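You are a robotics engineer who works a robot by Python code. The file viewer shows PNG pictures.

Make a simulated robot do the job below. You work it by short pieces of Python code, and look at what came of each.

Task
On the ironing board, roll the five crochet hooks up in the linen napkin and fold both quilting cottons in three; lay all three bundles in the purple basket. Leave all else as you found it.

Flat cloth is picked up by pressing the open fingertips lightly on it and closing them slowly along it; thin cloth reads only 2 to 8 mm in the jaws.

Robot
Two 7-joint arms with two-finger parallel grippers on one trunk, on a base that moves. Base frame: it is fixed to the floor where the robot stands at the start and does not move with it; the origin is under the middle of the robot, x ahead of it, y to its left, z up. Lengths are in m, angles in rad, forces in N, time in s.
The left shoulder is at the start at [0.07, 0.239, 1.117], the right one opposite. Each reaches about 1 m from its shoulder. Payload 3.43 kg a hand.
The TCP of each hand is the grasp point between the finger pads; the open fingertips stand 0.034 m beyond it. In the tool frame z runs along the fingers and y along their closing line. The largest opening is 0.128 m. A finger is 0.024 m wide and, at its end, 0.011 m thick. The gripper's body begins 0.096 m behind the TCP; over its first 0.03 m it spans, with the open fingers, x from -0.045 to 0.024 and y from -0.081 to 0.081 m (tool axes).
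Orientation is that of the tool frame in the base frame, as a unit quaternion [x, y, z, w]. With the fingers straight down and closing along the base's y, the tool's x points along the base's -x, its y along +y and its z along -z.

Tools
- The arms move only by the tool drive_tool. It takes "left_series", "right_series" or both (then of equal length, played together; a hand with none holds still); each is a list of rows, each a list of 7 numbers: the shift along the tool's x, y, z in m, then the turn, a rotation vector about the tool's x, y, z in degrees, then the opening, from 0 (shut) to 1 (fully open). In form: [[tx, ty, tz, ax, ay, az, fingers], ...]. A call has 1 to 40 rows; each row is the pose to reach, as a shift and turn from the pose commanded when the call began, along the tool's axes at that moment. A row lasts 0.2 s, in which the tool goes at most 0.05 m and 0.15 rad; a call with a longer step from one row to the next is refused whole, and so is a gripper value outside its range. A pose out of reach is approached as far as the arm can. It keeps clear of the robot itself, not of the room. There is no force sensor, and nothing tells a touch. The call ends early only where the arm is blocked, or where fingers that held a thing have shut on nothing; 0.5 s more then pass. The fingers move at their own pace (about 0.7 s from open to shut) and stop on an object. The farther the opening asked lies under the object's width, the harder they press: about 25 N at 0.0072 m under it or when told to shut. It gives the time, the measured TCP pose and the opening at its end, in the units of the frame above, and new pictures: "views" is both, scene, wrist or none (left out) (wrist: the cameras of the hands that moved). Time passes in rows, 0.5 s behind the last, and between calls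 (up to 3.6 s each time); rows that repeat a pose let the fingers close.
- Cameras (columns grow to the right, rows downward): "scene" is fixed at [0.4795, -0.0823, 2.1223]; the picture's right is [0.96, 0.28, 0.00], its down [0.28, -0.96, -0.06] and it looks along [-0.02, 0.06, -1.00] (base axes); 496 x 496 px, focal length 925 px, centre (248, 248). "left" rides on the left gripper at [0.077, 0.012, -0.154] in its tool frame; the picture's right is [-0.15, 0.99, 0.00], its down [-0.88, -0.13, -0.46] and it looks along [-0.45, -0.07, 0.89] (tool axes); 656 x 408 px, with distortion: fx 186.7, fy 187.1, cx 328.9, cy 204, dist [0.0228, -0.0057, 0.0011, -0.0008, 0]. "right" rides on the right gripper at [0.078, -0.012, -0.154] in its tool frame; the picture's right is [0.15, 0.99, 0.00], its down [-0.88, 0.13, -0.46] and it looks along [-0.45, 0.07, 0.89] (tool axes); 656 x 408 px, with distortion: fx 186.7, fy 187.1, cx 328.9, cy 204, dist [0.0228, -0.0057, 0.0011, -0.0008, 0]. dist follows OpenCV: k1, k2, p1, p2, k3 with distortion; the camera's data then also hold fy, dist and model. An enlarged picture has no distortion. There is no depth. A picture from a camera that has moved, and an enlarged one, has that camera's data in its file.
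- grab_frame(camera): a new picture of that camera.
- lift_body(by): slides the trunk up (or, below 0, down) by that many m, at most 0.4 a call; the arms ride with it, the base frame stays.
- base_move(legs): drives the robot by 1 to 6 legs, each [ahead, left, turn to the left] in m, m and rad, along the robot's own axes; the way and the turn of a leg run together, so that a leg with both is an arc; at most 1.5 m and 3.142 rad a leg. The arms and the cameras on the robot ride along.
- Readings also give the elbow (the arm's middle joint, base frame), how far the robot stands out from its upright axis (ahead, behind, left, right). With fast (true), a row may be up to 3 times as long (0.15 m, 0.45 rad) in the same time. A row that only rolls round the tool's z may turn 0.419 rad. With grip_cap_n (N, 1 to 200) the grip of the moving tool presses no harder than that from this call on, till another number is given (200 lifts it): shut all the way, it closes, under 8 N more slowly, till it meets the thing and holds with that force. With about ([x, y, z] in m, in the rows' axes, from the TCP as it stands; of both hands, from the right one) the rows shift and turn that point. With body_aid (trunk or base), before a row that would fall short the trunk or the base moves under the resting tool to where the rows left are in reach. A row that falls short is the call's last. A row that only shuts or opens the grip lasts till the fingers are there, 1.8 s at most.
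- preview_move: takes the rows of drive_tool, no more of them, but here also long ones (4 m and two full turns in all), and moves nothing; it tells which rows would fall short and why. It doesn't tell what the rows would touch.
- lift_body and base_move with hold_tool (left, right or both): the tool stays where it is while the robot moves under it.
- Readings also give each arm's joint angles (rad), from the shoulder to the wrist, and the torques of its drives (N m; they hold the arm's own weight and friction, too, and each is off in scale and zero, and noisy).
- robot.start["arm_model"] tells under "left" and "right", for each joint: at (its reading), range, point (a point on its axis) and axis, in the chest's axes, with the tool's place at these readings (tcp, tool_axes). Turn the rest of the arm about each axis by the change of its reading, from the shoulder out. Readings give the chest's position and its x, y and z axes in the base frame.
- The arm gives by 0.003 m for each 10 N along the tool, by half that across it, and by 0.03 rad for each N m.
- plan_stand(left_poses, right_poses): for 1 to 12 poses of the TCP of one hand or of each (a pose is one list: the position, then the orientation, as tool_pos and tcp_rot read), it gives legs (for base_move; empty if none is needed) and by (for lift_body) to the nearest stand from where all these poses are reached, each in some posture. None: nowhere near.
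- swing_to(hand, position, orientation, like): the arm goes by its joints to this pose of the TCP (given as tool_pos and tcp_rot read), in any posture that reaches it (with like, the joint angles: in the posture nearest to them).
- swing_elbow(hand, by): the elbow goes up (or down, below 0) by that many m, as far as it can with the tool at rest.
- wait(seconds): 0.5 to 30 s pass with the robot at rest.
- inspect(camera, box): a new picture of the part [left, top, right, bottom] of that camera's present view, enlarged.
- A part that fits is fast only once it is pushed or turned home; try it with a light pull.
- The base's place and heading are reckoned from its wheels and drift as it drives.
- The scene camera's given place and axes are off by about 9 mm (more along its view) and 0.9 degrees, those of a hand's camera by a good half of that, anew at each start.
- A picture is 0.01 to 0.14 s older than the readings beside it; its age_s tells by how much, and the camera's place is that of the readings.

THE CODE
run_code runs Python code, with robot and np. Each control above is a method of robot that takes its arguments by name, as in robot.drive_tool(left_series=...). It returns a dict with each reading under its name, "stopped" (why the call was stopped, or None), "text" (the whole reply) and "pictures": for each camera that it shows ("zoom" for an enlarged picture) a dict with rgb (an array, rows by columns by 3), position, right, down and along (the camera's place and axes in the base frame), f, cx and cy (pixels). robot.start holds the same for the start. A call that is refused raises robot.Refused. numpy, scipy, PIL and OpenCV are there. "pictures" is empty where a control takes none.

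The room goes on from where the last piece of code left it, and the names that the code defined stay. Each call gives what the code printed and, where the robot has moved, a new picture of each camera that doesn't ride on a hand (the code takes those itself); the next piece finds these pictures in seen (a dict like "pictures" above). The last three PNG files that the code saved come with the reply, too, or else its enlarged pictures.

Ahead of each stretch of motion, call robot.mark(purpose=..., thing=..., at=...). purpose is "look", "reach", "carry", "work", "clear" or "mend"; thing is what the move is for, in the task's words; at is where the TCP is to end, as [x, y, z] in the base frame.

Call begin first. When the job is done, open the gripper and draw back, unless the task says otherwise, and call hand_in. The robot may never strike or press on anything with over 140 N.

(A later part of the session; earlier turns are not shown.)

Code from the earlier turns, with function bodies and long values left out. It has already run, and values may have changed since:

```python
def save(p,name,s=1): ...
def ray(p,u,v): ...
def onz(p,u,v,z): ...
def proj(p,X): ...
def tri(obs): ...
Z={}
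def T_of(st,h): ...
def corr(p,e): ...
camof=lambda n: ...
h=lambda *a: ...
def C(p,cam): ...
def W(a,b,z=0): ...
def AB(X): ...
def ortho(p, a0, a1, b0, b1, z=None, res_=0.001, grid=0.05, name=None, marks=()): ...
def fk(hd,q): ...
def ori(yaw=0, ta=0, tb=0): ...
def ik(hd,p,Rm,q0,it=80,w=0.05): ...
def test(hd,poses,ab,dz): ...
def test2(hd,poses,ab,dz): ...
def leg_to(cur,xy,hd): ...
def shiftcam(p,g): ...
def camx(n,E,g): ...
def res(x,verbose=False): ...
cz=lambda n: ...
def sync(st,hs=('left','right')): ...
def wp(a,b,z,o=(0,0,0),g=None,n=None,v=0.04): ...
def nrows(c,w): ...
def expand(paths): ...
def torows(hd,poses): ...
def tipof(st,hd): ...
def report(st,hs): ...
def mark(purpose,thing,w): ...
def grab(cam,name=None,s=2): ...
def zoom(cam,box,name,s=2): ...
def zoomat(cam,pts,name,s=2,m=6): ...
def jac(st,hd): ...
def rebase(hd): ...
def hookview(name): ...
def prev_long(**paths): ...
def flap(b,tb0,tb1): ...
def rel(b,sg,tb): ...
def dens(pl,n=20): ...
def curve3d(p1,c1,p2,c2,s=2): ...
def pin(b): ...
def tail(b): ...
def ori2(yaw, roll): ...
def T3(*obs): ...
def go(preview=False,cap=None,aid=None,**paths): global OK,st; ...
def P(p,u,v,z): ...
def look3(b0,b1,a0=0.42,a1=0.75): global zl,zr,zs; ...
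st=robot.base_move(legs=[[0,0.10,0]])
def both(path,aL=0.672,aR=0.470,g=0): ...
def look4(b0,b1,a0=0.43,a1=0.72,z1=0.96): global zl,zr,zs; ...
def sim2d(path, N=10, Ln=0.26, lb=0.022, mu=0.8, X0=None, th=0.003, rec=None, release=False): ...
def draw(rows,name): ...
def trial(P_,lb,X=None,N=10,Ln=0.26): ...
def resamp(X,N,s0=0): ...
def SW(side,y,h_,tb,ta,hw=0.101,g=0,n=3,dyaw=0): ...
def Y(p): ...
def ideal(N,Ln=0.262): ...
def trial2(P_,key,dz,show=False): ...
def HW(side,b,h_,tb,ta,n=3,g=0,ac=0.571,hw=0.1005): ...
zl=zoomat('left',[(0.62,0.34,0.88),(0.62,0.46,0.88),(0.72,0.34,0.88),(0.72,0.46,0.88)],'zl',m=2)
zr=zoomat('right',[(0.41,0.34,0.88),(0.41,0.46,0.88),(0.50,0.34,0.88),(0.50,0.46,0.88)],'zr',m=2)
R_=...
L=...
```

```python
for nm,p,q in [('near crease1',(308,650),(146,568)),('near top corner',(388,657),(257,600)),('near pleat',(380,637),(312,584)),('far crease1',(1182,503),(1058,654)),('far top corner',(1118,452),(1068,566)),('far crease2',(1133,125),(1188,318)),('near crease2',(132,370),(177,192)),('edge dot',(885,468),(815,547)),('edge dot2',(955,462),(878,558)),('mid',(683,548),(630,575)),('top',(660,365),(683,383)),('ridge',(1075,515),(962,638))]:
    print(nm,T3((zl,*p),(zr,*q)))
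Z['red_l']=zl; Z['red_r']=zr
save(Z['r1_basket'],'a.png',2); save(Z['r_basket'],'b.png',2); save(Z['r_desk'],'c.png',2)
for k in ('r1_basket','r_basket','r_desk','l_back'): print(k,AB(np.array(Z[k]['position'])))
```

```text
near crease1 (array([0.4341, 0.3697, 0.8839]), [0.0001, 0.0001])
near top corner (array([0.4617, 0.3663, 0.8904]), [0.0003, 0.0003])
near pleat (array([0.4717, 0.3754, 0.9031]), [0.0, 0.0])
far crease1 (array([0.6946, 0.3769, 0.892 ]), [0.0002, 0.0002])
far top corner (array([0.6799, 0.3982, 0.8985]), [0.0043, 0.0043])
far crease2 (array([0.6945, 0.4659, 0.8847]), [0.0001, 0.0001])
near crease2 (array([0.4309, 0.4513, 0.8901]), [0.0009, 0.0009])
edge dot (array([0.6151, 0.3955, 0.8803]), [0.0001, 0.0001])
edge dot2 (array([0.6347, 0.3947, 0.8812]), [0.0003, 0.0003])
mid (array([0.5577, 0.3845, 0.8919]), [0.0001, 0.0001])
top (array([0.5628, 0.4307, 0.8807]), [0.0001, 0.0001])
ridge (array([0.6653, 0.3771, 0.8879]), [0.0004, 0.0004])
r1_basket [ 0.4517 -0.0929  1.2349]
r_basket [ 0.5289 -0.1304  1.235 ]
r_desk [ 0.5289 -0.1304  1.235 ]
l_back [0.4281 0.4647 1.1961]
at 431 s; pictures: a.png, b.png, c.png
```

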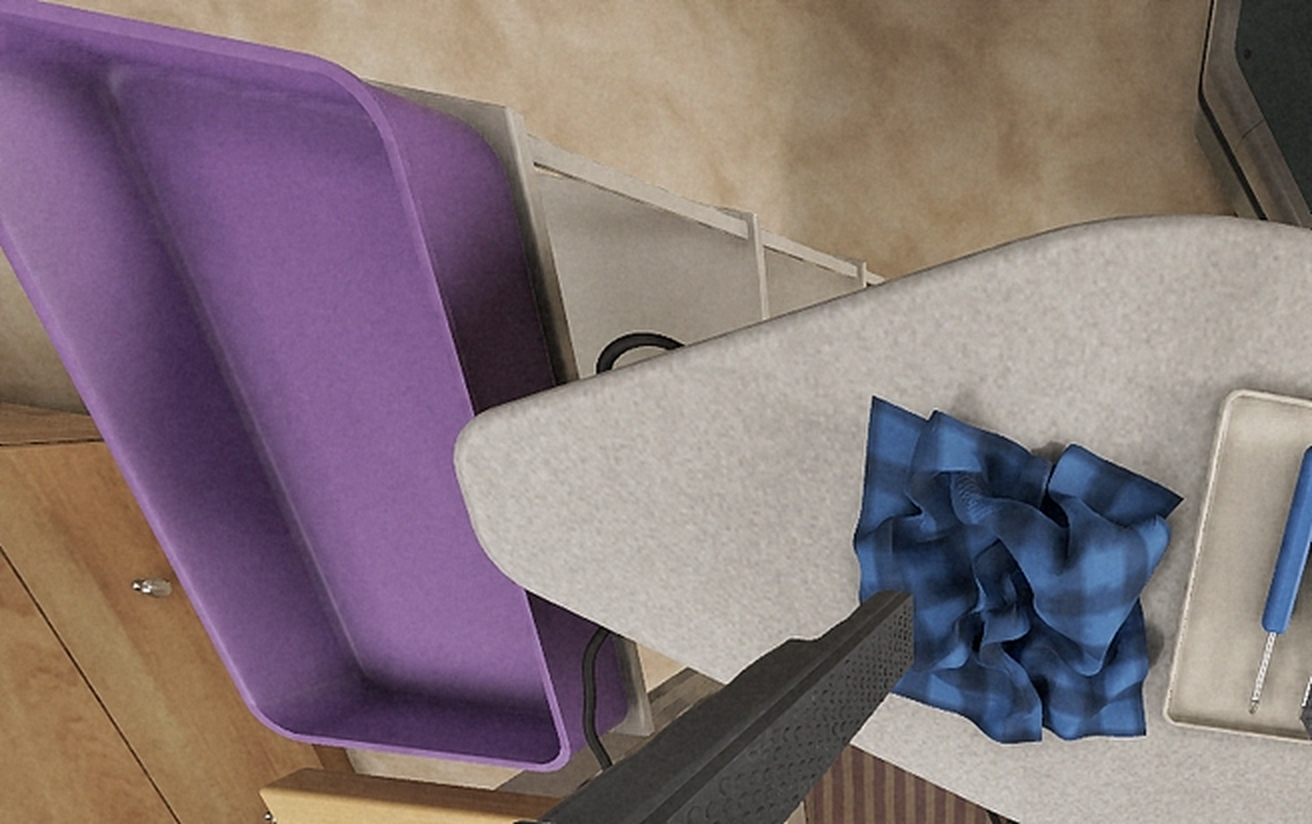

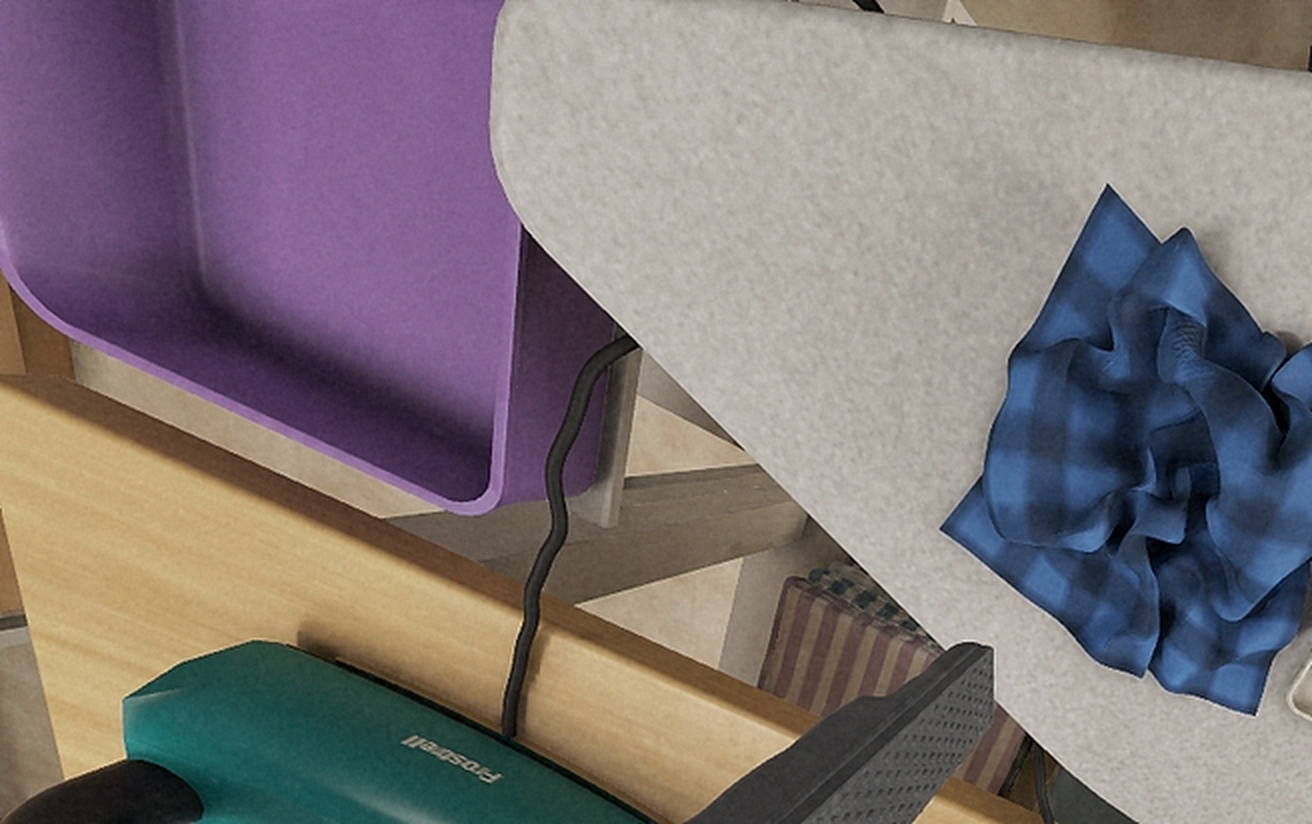

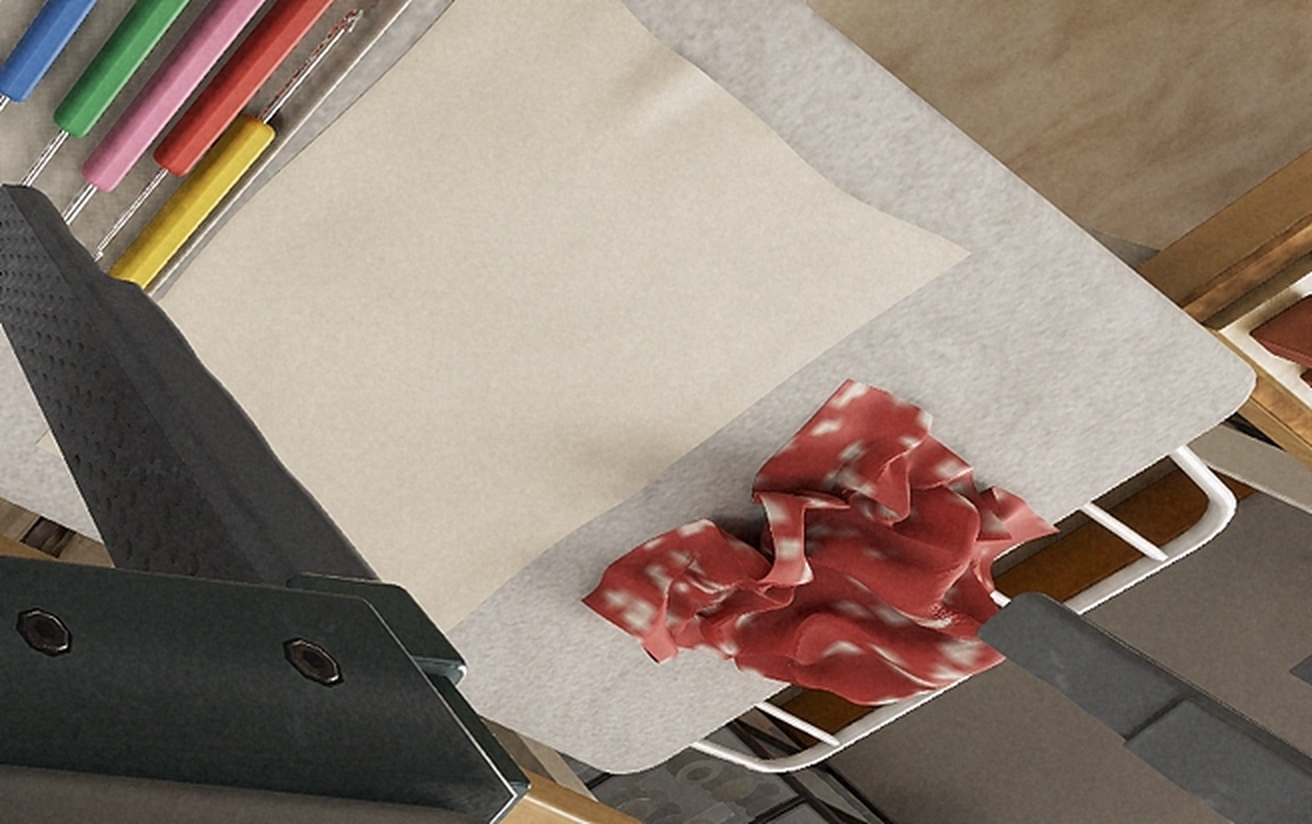

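```python
def drive_to(a,b):
    global st
    leg=leg_to(np.array(st['robot x, y, heading']),W(a,b,0)[:2],np.radians(-20.4))
    st=robot.base_move(legs=[leg]); sync(st); x=st['robot x, y, heading']
    print(np.round(leg,3),st['stopped'],AB(np.array([x[0],x[1],0])),x[2],tipof(st,'left'),tipof(st,'right'),st['left_finger_gap'],st['right_finger_gap'],st['clock'])
mark('reach','blue quilting cotton',wp(0.63,-0.225,0.88,(-90,0,0)))
drive_to(0.0,-0.16)
L=[wp(0.655,-0.225,0.97,(-90,0,0),g=0.044)]
R_=[wp(0.445,-0.21,0.97,(-90,10,0),g=0.042)]
go(left=L,right=R_)
pts=[(0.46,-0.25,0.88),(0.46,-0.11,0.88),(0.68,-0.25,0.88),(0.68,-0.11,0.88)]
zl=zoomat('left',pts,'zl',m=2); zr=zoomat('right',pts,'zr',m=2)
zs=zoomat('scene',[(0.46,-0.22,0.88),(0.46,-0.04,0.88),(0.67,-0.22,0.88),(0.67,-0.04,0.88)],'zs',m=2)
```

```text
[-0.003 -0.482  0.008] None [-0.0002 -0.1595  0.    ] -0.352 [ 0.6754 -0.1032  1.0097] [ 0.4305 -0.1054  1.0099] 0.0382 0.0397 434.2
left tip [ 0.655  -0.2243  0.9698] err [ 0.0445  0.7668 -0.2   ] mm rot [-0.1  0.1 -0.1] gap 0.0452 
   q [1.815, 0.052, -1.623, 1.211, 1.812, -1.616, -0.417] tau [27.86, 0.86, 5.87, 0.19, 0.09, 0.0, 0.06]
right tip [ 0.4451 -0.2099  0.9702] err [0.0456 0.0018 0.2165] mm rot [ 0.1 -0.1  0.2] gap 0.0427 
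   q [2.004, 0.417, -1.651, 2.262, -1.377, 1.442, 0.253] tau [22.08, -1.62, 10.22, -4.58, -0.01, 0.35, 0.12]
stopped None clock 436.7 chest z 1.1164
at 437 s; pictures: scene, zl.png, zr.png, zs.png
```

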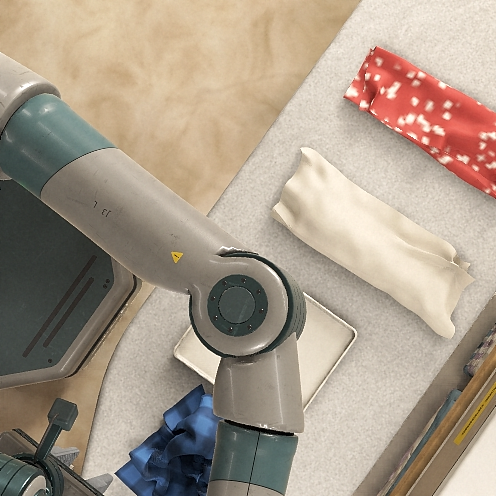

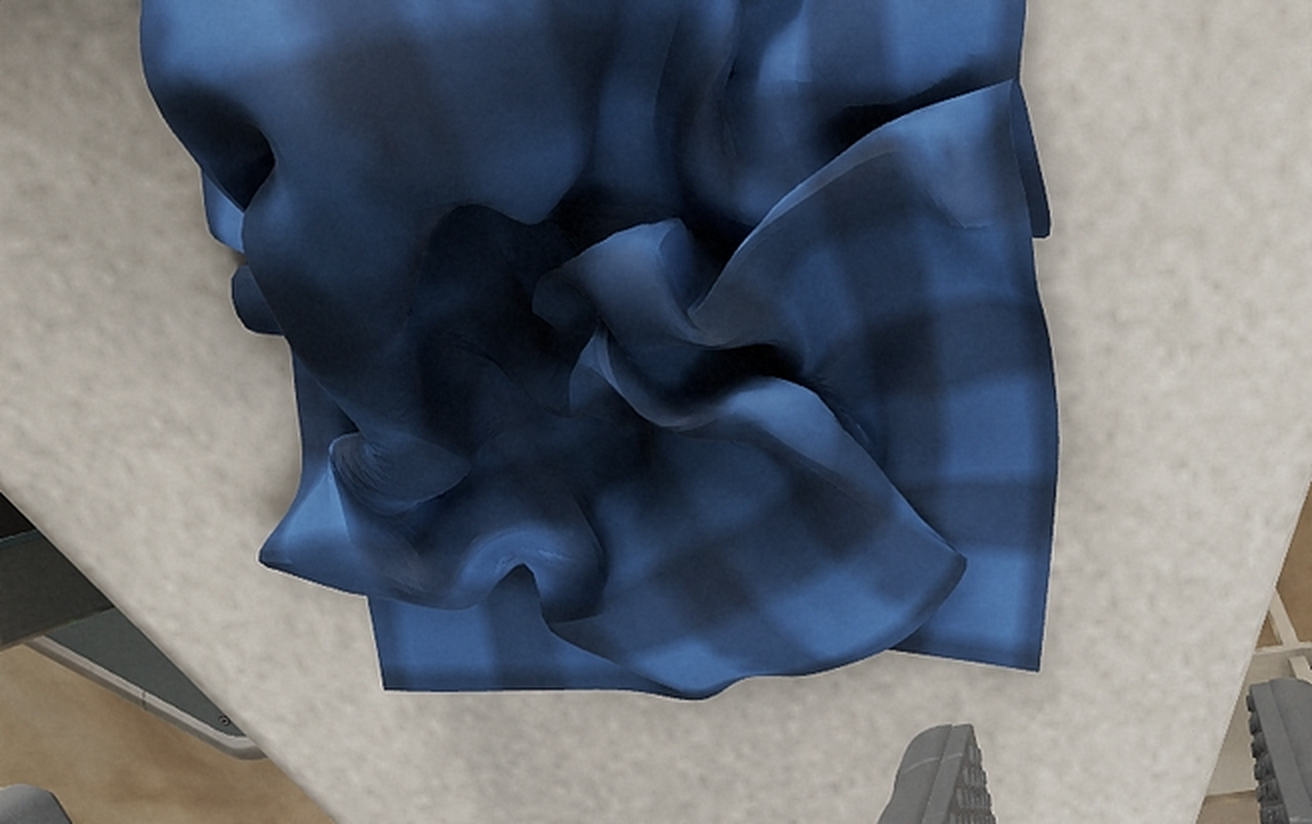

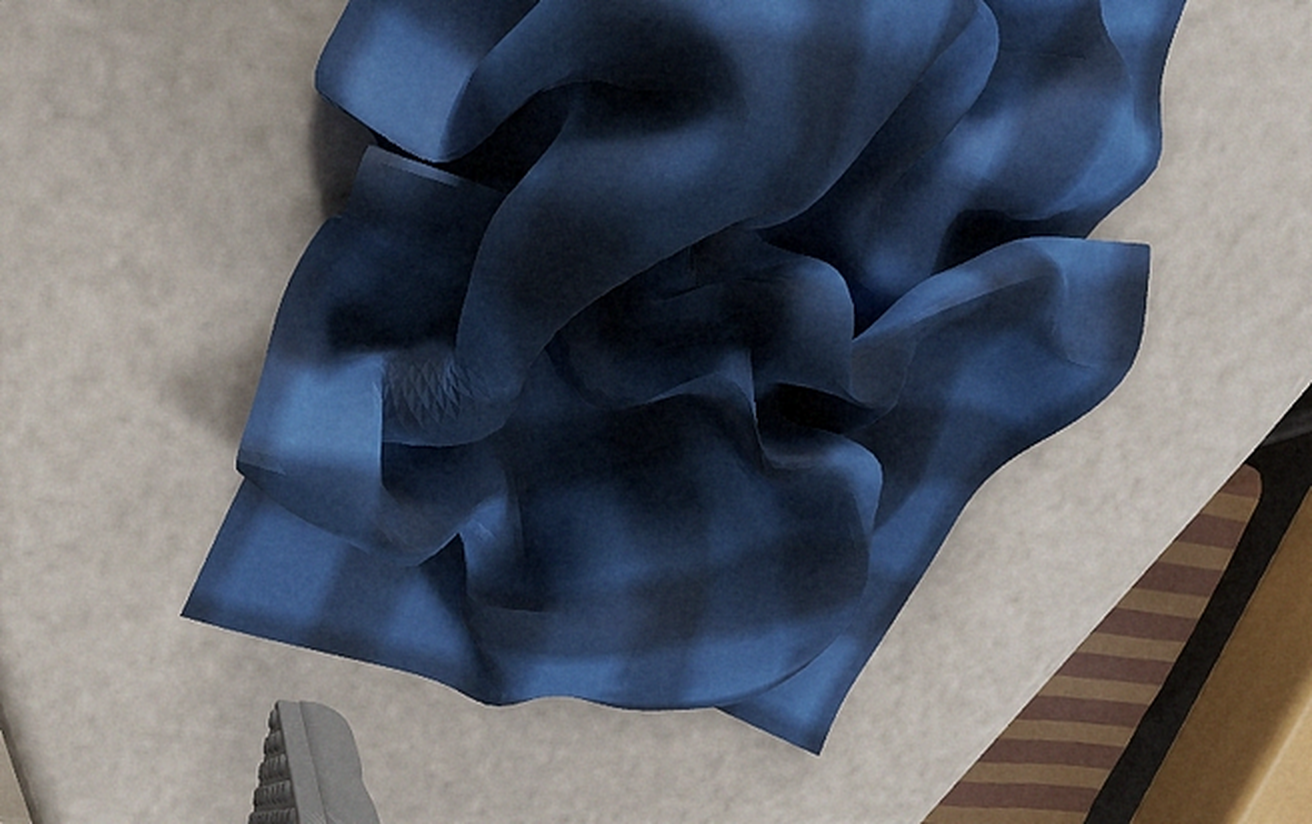

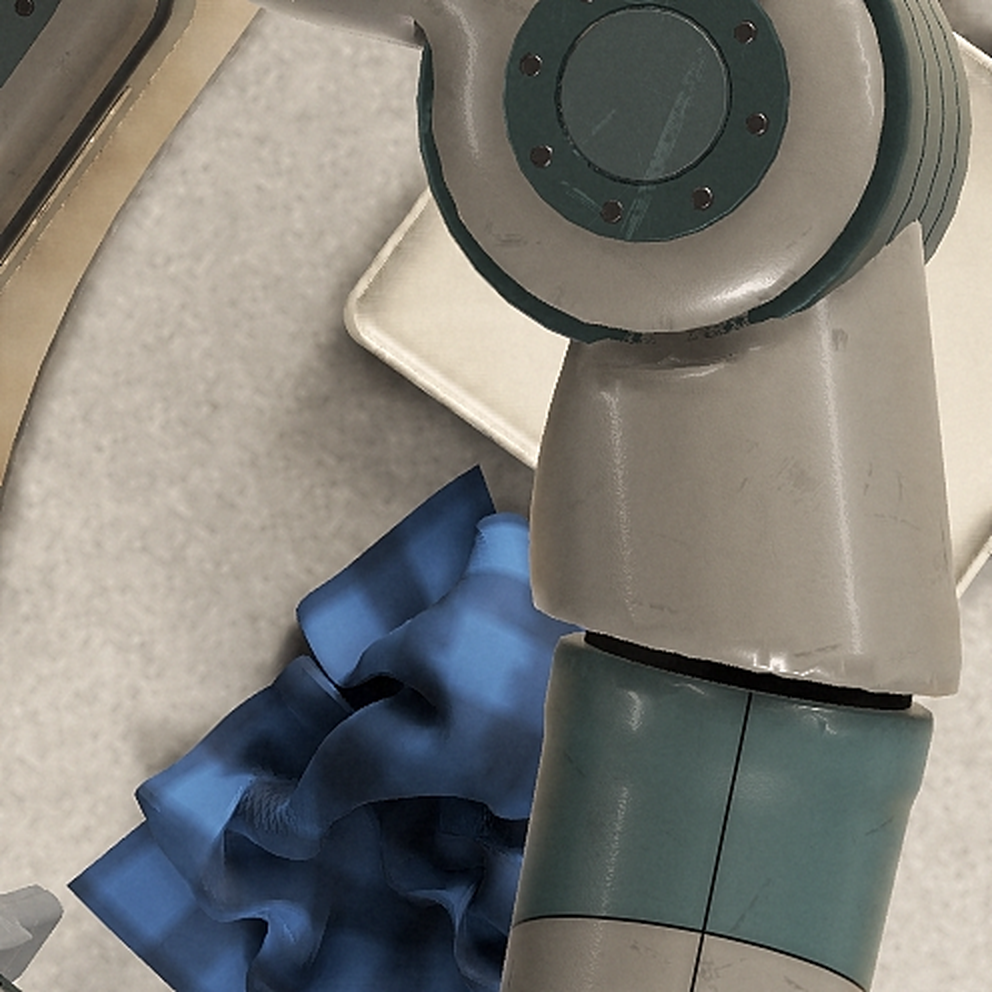

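```python
print('NR',T3((zl,385,689),(zr,181,615)),'scene',P(zs,67,885,0.879))
print('FR',T3((zl,1039,671),(zr,820,755)))
print('near ruffle tip',T3((zl,259,558),(zr,238,468)), T3((zl,520,563),(zr,460,533)))
print('edge pts',[P(zr,*q,0.879) for q in [(300,645),(420,675),(490,704)]],T3((zl,700,698),(zr,497,706)))
print('far ruffle'); curve3d(zl,[(965,560),(940,605),(900,640),(840,668),(780,676),(740,681)],zr,[(497,706),(560,697),(640,710),(720,707),(780,685),(840,635),(866,580),(880,480),(850,435)])
print('far edge',[P(zl,*q,0.879) for q in [(1048,600),(1057,480),(1055,380)]],'right edge near FR',P(zl,890,650,0.879),P(zr,720,707,0.879))
print('near edge',P(zr,243,480,0.879))
print('far pleat',T3((zl,1015,80),(zr,1148,245)))
```

```text
NR (array([ 0.4739, -0.2185,  0.8773]), [0.0001, 0.0001]) scene [ 0.4773 -0.2164  0.879 ]
FR (array([ 0.6353, -0.236 ,  0.8824]), [0.0001, 0.0001])
near ruffle tip (array([ 0.4749, -0.1809,  0.8993]), [0.001, 0.001]) (array([ 0.5258, -0.1911,  0.8904]), [0.0, 0.0])
edge pts [array([ 0.5008, -0.2219,  0.879 ]), array([ 0.53  , -0.2262,  0.879 ]), array([ 0.5486, -0.2316,  0.879 ])] (array([ 0.5508, -0.2321,  0.8783]), [0.0001, 0.0001])
far ruffle
[ 0.6238 -0.2062  0.8862] [0.0, 0.0]
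[ 0.6161 -0.2153  0.8869] [0.0001, 0.0001]
[ 0.6052 -0.222   0.8873] [0.0, 0.0]
[ 0.5797 -0.2375  0.8535] [0.0, 0.0]
[ 0.569  -0.2321  0.8697] [0.0, 0.0]
[ 0.5622 -0.229   0.8791] [0.0, 0.0]
far edge [array([ 0.6401, -0.2202,  0.879 ]), array([ 0.6469, -0.1932,  0.879 ]), array([ 0.65  , -0.1722,  0.879 ])] right edge near FR [ 0.6003 -0.2267  0.879 ] [ 0.6066 -0.2272  0.879 ]
near edge [ 0.4816 -0.1882  0.879 ]
far pleat (array([ 0.6525, -0.1177,  0.8942]), [0.0001, 0.0001])
at 437 s; pictures: none, as the robot has not moved
```

```python
o2=(-97.5,0,0); d=np.array([np.cos(np.radians(-7.5)),np.sin(np.radians(-7.5))]); c0=np.array([0.503,-0.2190]); c1=c0+d*0.0215
R_=[wp(0.497,-0.218,0.92,o2,g=0.047,n=3),wp(*c0,0.890,o2,g=0.047,n=2),wp(*c0,0.8787,o2,g=0.047,n=3)]
L=[wp(0.695,-0.228,0.97,(-100,-8,0),g=0.046,n=3),wp(0.70,-0.228,0.97,(-100,-10,0),g=0.046,n=2),wp(0.70,-0.228,0.97,(-100,-10,0),g=0.046,n=3)]
mark('reach','blue quilting cotton',R_[-1])
go(left=L,right=R_,cap=200)
if OK: go(right=[wp(*c1,0.8787,o2,g=0.0,n=7),wp(*c1,0.8787,o2,g=0.0,n=1)])
if OK and st['right_finger_gap']>0.001:
    R_=[wp(0.505,-0.222,0.897,(-97,4,0),g=0,n=2),wp(0.435,-0.215,0.905,(-95,15,0),g=0,n=5)]
    L=[wp(0.69,-0.228,0.965,(-100,-8,0),g=0.046,n=2),wp(0.64,-0.228,0.945,(-100,0,0),g=0.046,n=5)]
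    mark('work','blue quilting cotton',R_[-1])
    go(left=L,right=R_)
pts=[(0.50,-0.26,0.88),(0.50,-0.15,0.88),(0.67,-0.26,0.88),(0.67,-0.15,0.88)]
zl=zoomat('left',pts,'zl',m=2); zr=zoomat('right',pts+[(0.44,-0.22,0.9)],'zr',m=2)
```

```text
left tip [ 0.7004 -0.2278  0.9698] err [ 0.4299  0.1158 -0.1835] mm rot [ 0.1 -0.  -0.1] gap 0.0452 
   q [1.759, -0.162, -1.604, 0.599, 1.848, -1.812, -0.962] tau [29.69, 1.3, 3.73, 0.36, 0.34, -0.04, 0.07]
right tip [ 0.5032 -0.2185  0.8807] err [0.1632 0.377  2.    ] mm rot [ 0.1 -0.2  0. ] gap 0.0467 
   q [1.81, 0.44, -1.761, 2.03, -1.421, 1.396, 0.122] tau [23.52, -0.92, 9.64, -2.67, 0.13, 0.15, 0.06]
stopped None clock 439.3 chest z 1.1167
right tip [ 0.5237 -0.2209  0.8807] err [-0.5605  0.5992  2.    ] mm rot [ 0.5 -0.1  0.2] gap 0.0017 
   q [1.806, 0.442, -1.772, 1.967, -1.414, 1.393, 0.054] tau [23.75, -1.19, 9.41, -3.94, -0.29, 0.36, 0.04]
stopped None clock 441.3 chest z 1.1175
left tip [ 0.6396 -0.2268  0.9448] err [-0.3067  1.1517 -0.2   ] mm rot [ 0.1  0.1 -0.1] gap 0.0452 
   q [1.782, 0.066, -1.627, 1.292, 1.782, -1.59, -0.531] tau [27.62, 0.46, 6.55, -0.37, 0.15, 0.06, 0.0]
right tip [ 0.435  -0.2144  0.9054] err [0.2184 0.4835 0.4585] mm rot [0.4 0.2 0.1] gap 0.0017 
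   q [1.927, 0.384, -1.759, 2.4, -1.623, 1.4, 0.531] tau [22.96, -0.93, 9.87, -3.12, -0.12, 0.36, 0.06]
stopped None clock 443.7 chest z 1.1161
at 444 s; pictures: scene, zl.png, zr.png
```

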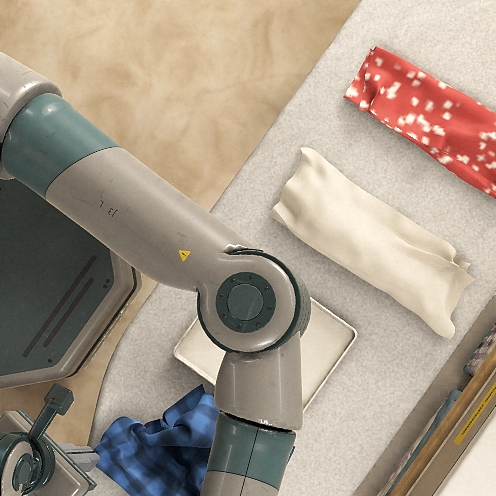

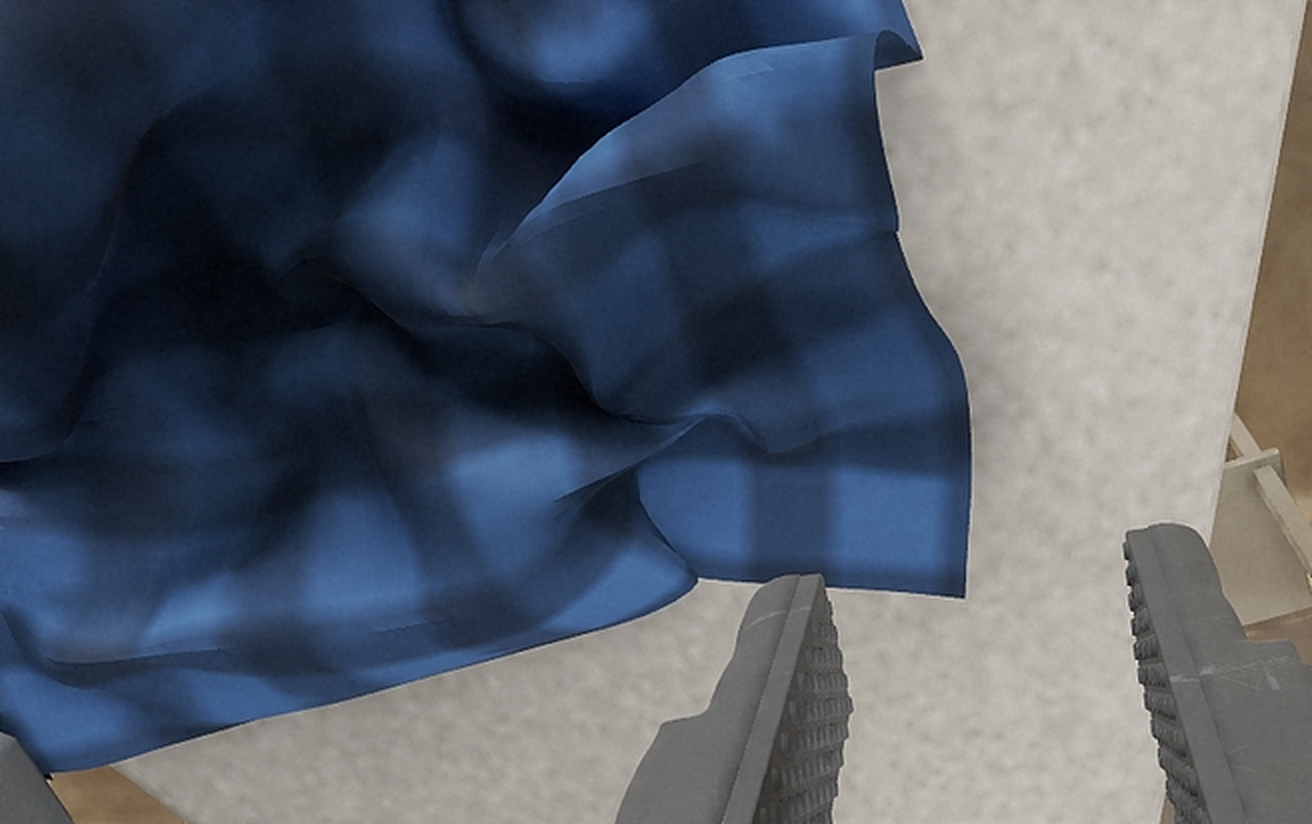

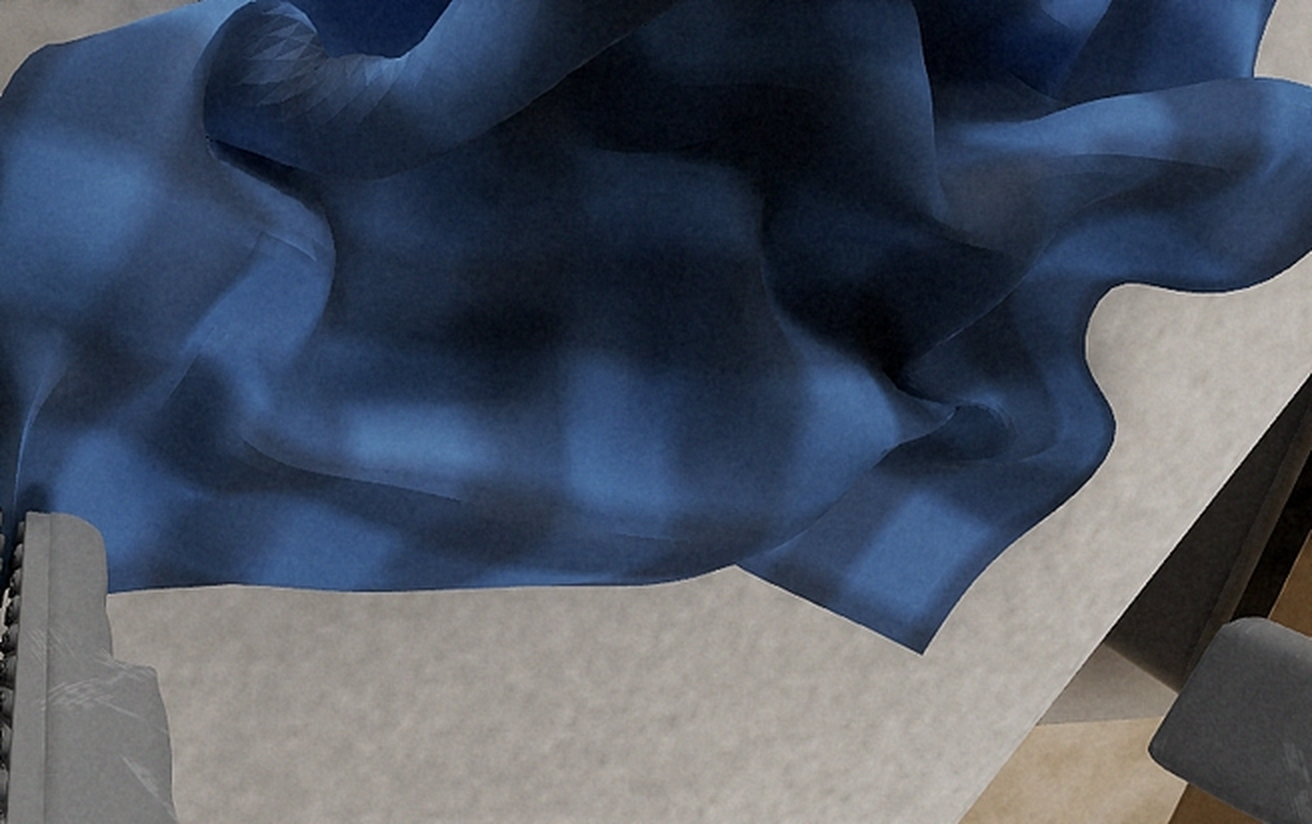

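```python
print('FR',T3((zl,965,598),(zr,922,654)))
print('edge',P(zl,700,578,0.879),P(zr,738,566,0.879),P(zl,830,587,0.879))
print('ruffle');curve3d(zl,[(697,580),(660,535),(640,490),(660,605),(560,636),(400,682)],zr,[(110,593),(360,592),(640,585),(738,566),(800,532),(870,470),(955,412)])
print(T3((zl,700,418),(zr,955,410)))
```

```text
FR (array([ 0.6297, -0.2487,  0.8792]), [0.0001, 0.0001])
edge [ 0.5793 -0.2273  0.879 ] [ 0.5802 -0.228   0.879 ] [ 0.604  -0.2377  0.879 ]
ruffle
[ 0.5792 -0.2269  0.8808] [0.0, 0.0]
[ 0.5807 -0.2123  0.8935] [0.0001, 0.0001]
[ 0.5833 -0.2012  0.9   ] [0.0001, 0.0001]
[ 0.568  -0.231   0.8768] [0.0001, 0.0001]
[ 0.5491 -0.2278  0.8858] [0.0, 0.0]
[ 0.5146 -0.2257  0.8891] [0.0, 0.0]
(array([ 0.5981, -0.1935,  0.8964]), [0.0003, 0.0003])
at 444 s; pictures: none, as the robot has not moved
```

```python
o2=(-113,0,0); d=np.array([0.9205,-0.391]); c0=np.array([0.605,-0.2345]); c1=c0-d*0.021
L=[wp(0.608,-0.234,0.91,o2,g=0.046,n=3),wp(*c0,0.890,o2,g=0.046,n=2),wp(*c0,0.8787,o2,g=0.046,n=3)]
R_=[wp(0.435,-0.215,0.905,(-95,28,0),g=0,n=3)]*1+[wp(0.435,-0.215,0.905,(-95,28,0),g=0,n=2),wp(0.435,-0.215,0.905,(-95,28,0),g=0,n=3)]
mark('reach','blue quilting cotton',L[-1])
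go(left=L,right=R_,cap=200)
if OK: go(left=[wp(*c1,0.8787,o2,g=0.0,n=7),wp(*c1,0.8787,o2,g=0.0,n=1)])
if OK and st['left_finger_gap']>0.001:
    L=[wp(0.605,-0.222,0.905,(-108,0,0),g=0,n=2),wp(0.645,-0.18,1.0,(-95,0,-5),g=0,n=4),wp(0.662,-0.13,1.09,(-90,0,-10),g=0,n=4)]
    R_=[wp(0.442,-0.213,0.915,(-95,28,0),g=0,n=2),wp(0.462,-0.18,1.0,(-92,28,-5),g=0,n=4),wp(0.468,-0.13,1.09,(-90,25,-10),g=0,n=4)]
    mark('work','blue quilting cotton',L[-1])
    go(left=L,right=R_)
zl=zoom('left',[140,80,400,245],'zl'); zr=zoom('right',[240,50,490,225],'zr')
```

```text
!!! NOT AS PLANNED ['left'] 
 clock: 445.5
left_tool_pos: [0.4852, -0.43, 0.924]
left_tcp_rot: [0.919, 0.395, 0.0, 0.001]
left_finger_gap: 0.0452
left_joint angles: [1.717, 0.089, -1.658, 1.45, 1.719, -1.513, -0.627]
left_joint torques: [26.82, 0.12, 6.82, 1.15, -0.03, -0.01, 0.05]
left_elbow: [0.493, -0.09, 1.177]
right_tool_pos: [0.3215, -0.3464, 0.9356]
right_tcp_rot: [0.823, 0.522, 0.135, 0.178]
right_finger_gap: 0.0017
right_joint angles: [1.941, 0.302, -1.801, 2.517, -1.824, 1.492, 0.754]
right_joint torques: [21.61, 0.6, 9.29, -2.87, -0.22, 0.54, 0.01]
right_elbow: [0.262, -0.624, 1.261]
right hand out of reach, approached as far as the arm can: row 5 (row 5: joint 4 at its end (1 is at the shoulder); short by 0.003 m and 0.035 rad)
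left joints allow a turn about the tool's z of: [2.269, -4.014]
right joints allow a turn about the tool's z of: [2.269, -4.363]
trunk travel left (down, up): [-0.597, 0.343]
robot x, y, heading: [-0.0559, -0.1494, -0.352]
stands out: [0.68, 0.3, 0.31, 0.42]
chest position: [-0.0526, -0.1514, 1.1165]
chest axes: [[0.9387, -0.3447, -0.0043], [0.3447, 0.9387, 0.0005], [0.0039, -0.0019, 1.0]]
left tip [ 0.6047 -0.234   0.89  ] err [-0.3448  0.5959 11.3   ] mm rot [-0.1 -0.  -0.1] gap 0.0452 
   q [1.717, 0.089, -1.658, 1.45, 1.719, -1.513, -0.627] tau [26.82, 0.12, 6.82, 1.15, -0.03, -0.01, 0.05]
right tip [ 0.4369 -0.2126  0.905 ] err [3.0435 2.3914 0.5798] mm rot [0.7 2.1 0.1] gap 0.0017 
   q [1.941, 0.302, -1.801, 2.517, -1.824, 1.492, 0.754] tau [21.61, 0.6, 9.29, -2.87, -0.22, 0.54, 0.01]
stopped None clock 445.5 chest z 1.1165
at 445 s; pictures: scene, zl.png, zr.png
```

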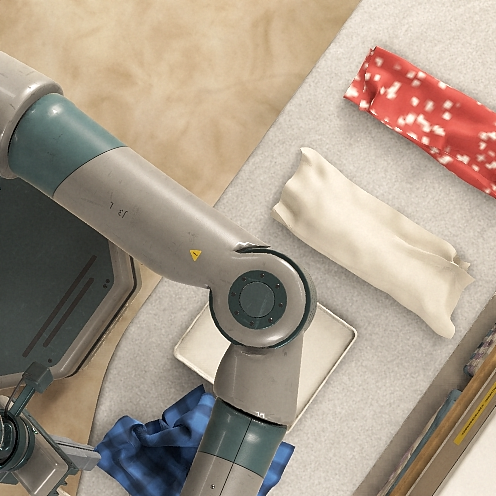

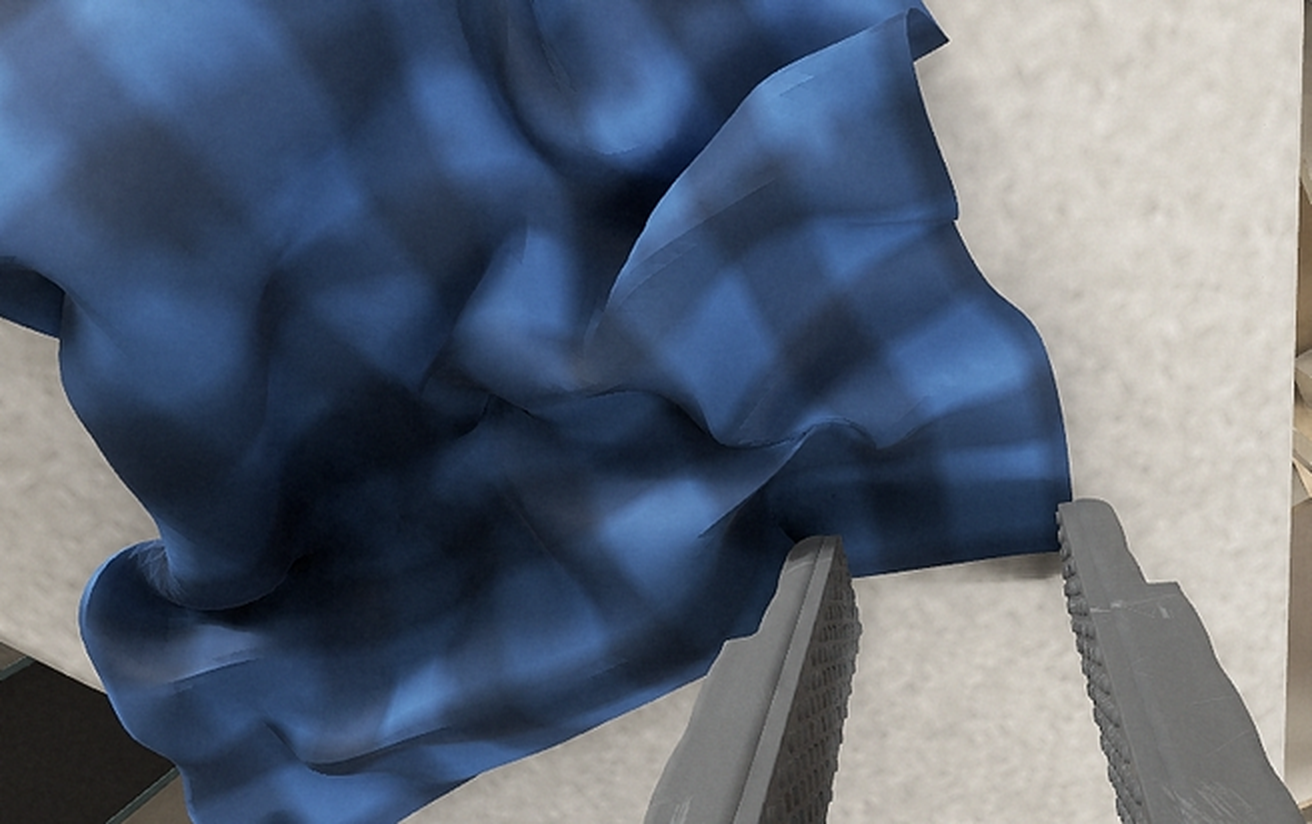

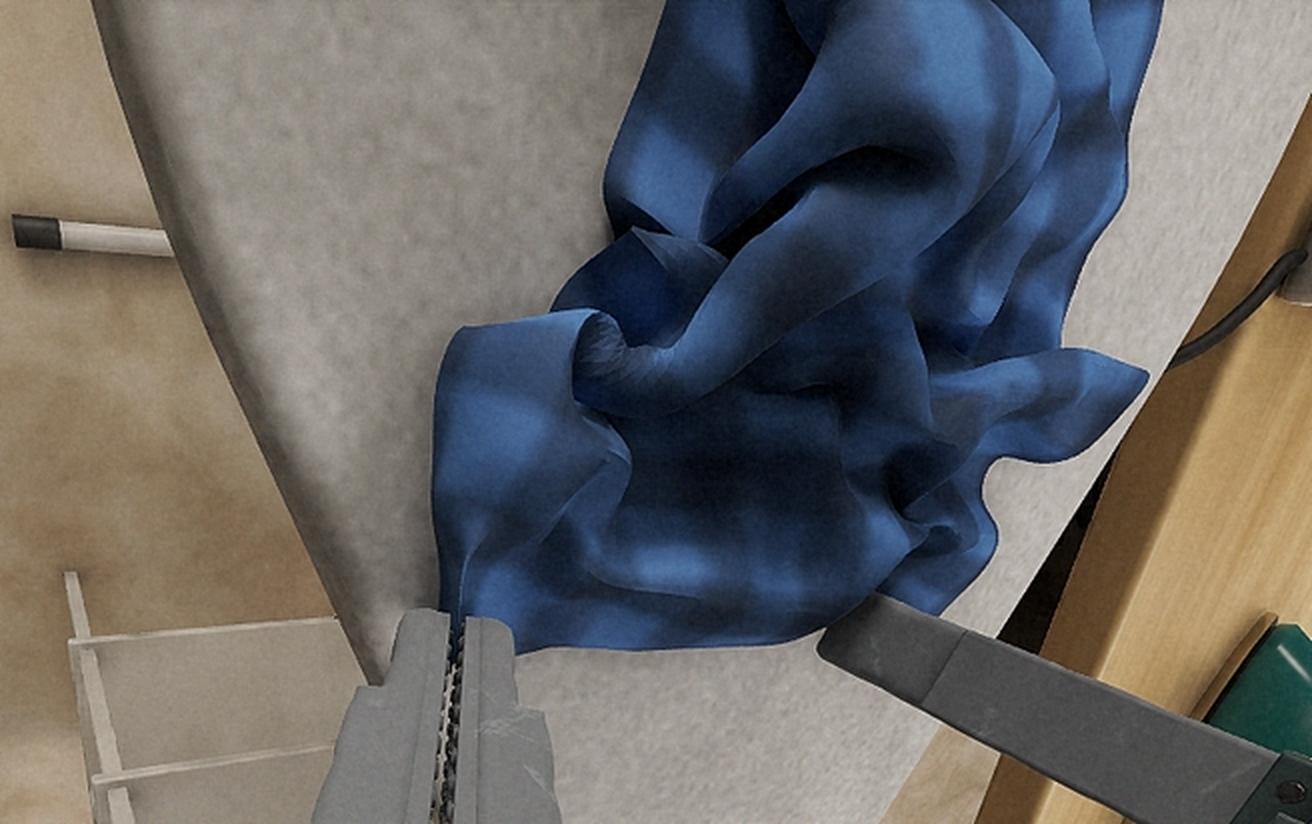

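```python
mark('reach','blue quilting cotton',wp(*c1,0.8787,o2))
go(left=[wp(*c0,0.8787,o2,g=0.046,n=3),wp(*c1,0.8787,o2,g=0.0,n=7),wp(*c1,0.8787,o2,g=0.0,n=1)],cap=200)
if OK and st['left_finger_gap']>0.001:
    L=[wp(0.610,-0.222,0.905,(-108,0,0),g=0,n=2),wp(0.648,-0.18,1.0,(-95,0,-5),g=0,n=4),wp(0.662,-0.13,1.09,(-90,0,-10),g=0,n=4)]
    R_=[wp(0.445,-0.21,0.915,(-95,22,0),g=0,n=2),wp(0.464,-0.18,1.0,(-92,18,-5),g=0,n=4),wp(0.468,-0.13,1.09,(-90,18,-10),g=0,n=4)]
    mark('work','blue quilting cotton',L[-1])
    go(left=L,right=R_)
zl=zoom('left',[140,80,400,245],'zl'); zr=zoom('right',[240,50,490,225],'zr')
```

```text
left tip [ 0.5866 -0.2266  0.8807] err [ 0.9225 -0.3561  2.    ] mm rot [ 0.  -0.1 -0.2] gap 0.0017 
   q [1.707, 0.117, -1.66, 1.536, 1.702, -1.503, -0.572] tau [23.82, -0.18, 5.48, 1.1, 0.78, -0.19, 0.06]
stopped None clock 447.8 chest z 1.1165
left tip [ 0.6622 -0.1294  1.0903] err [0.1303 0.4407 0.3165] mm rot [ 0.2 -0.1  0. ] gap 0.0017 
   q [1.923, 0.295, -1.499, 1.271, 1.936, -1.682, -0.536] tau [28.0, -0.3, 6.53, -0.93, -0.39, 0.34, 0.07]
right tip [ 0.4683 -0.1292  1.0896] err [ 0.0719  0.8303 -0.4447] mm rot [-0.  -0.5 -0.3] gap 0.0017 
   q [2.208, 0.127, -1.574, 1.934, -1.237, 1.66, 0.18] tau [22.02, 2.31, 10.14, -5.87, 0.21, 0.56, 0.06]
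stopped None clock 450.6 chest z 1.1172
at 451 s; pictures: scene, zl.png, zr.png
```

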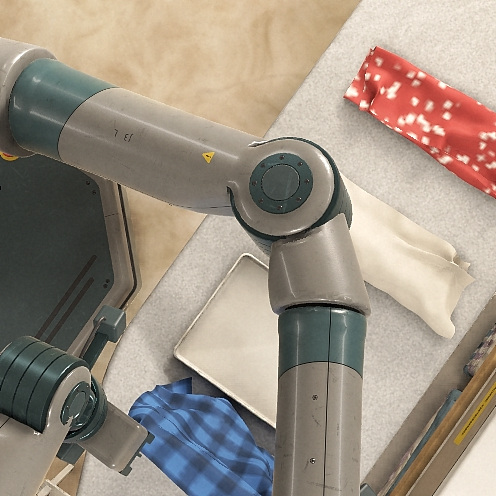

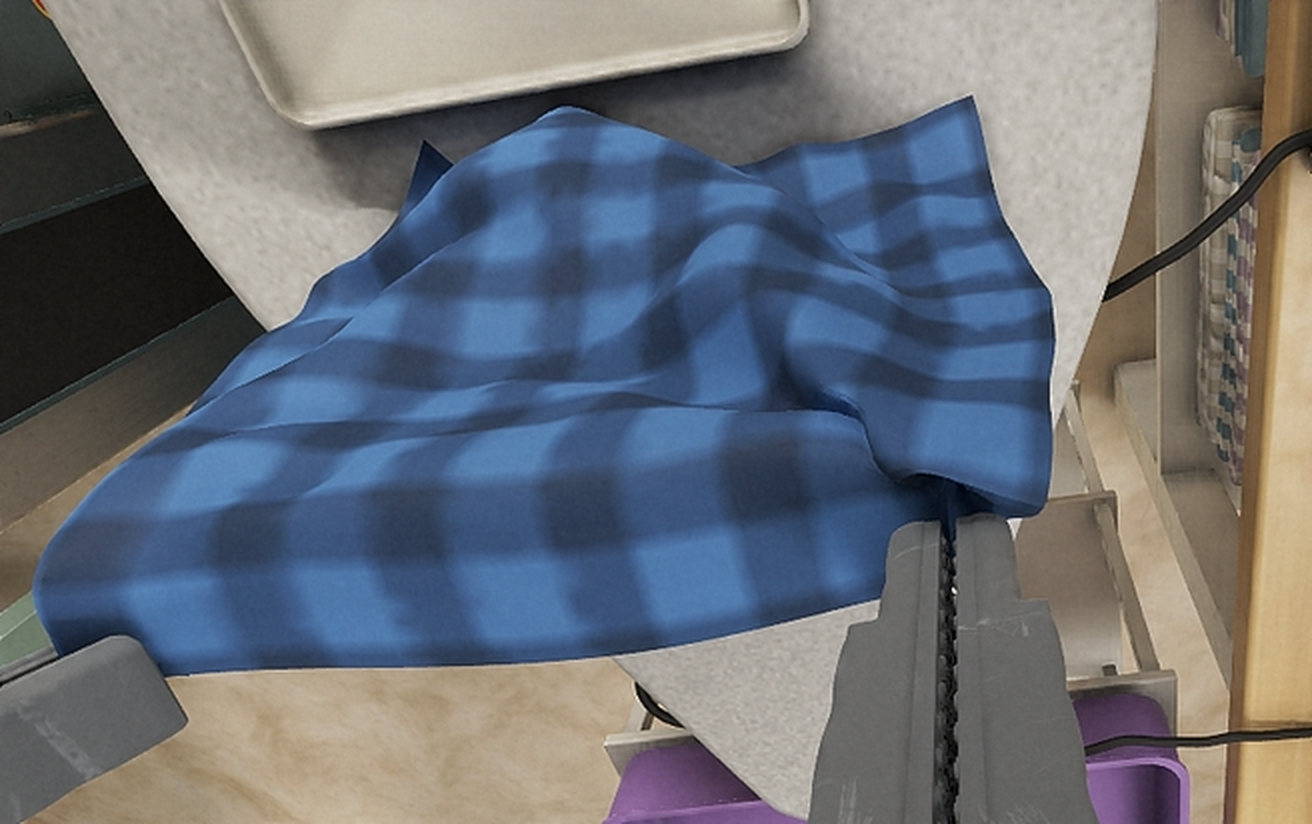

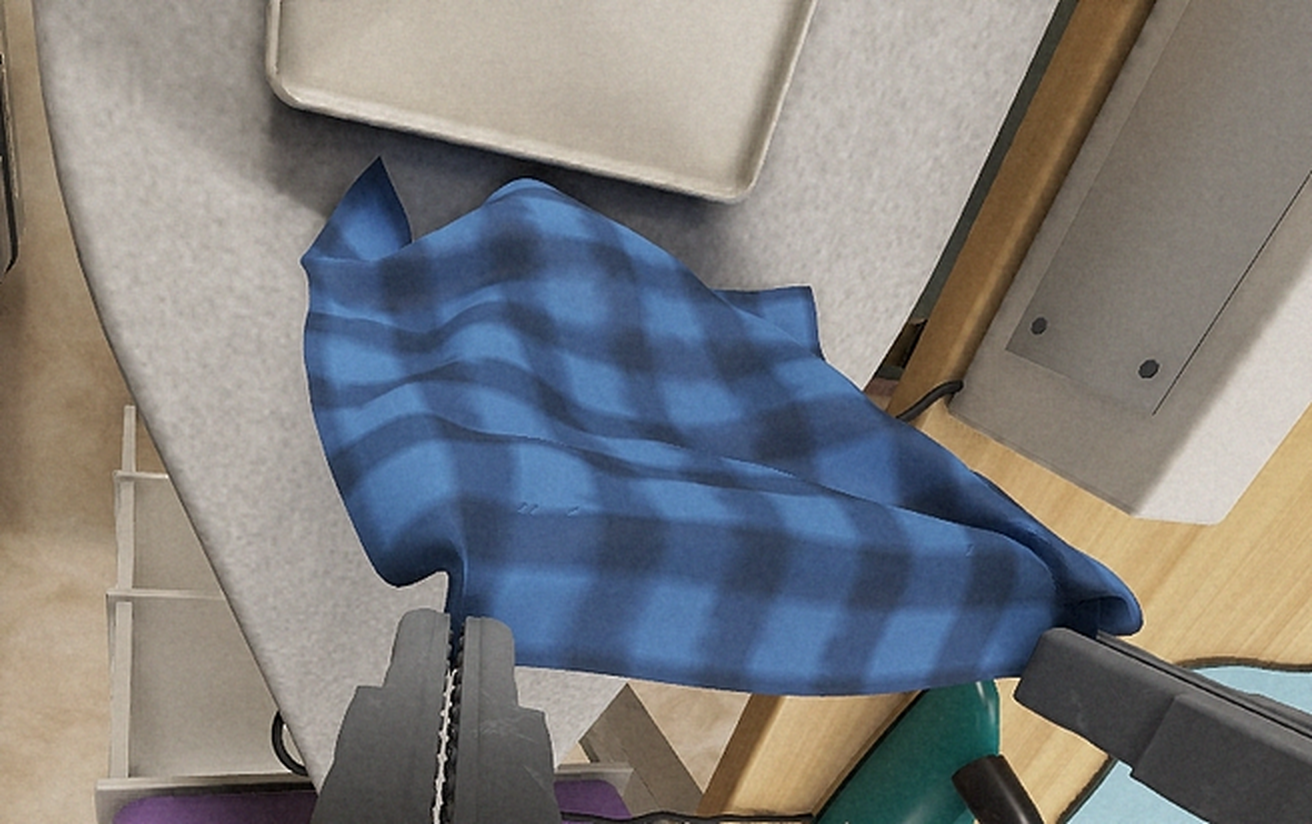

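```python
print('top edge',T3((zl,575,655),(zr,870,692)),T3((zl,430,667),(zr,730,690)))
L=[wp(0.664,-0.085,1.155,(-90,0,-10),g=0,n=3)]
R_=[wp(0.467,-0.085,1.155,(-90,18,-10),g=0,n=3)]
go(left=L,right=R_)
zl=zoom('left',[140,110,400,275],'zl'); zr=zoom('right',[240,80,490,245],'zr')
```

```text
top edge (array([ 0.5807, -0.13  ,  1.102 ]), [0.0001, 0.0001]) (array([ 0.5431, -0.1339,  1.0946]), [0.0005, 0.0005])
left tip [ 0.6638 -0.0837  1.1548] err [-0.0593  1.3511 -0.1835] mm rot [ 0.1  0.2 -0.1] gap 0.0017 
   q [2.004, 0.328, -1.478, 1.166, 1.984, -1.798, -0.63] tau [27.81, -1.29, 5.02, -1.62, -0.82, 0.62, -0.08]
right tip [ 0.4681 -0.0845  1.1546] err [ 0.7722  0.5293 -0.5447] mm rot [-0.2 -0.6 -0.4] gap 0.0017 
   q [2.288, 0.03, -1.524, 1.716, -1.162, 1.738, 0.082] tau [21.68, 4.04, 10.61, -6.25, 0.88, 0.49, -0.04]
stopped None clock 452.3 chest z 1.1168
at 454 s; pictures: scene, zl.png, zr.png
```

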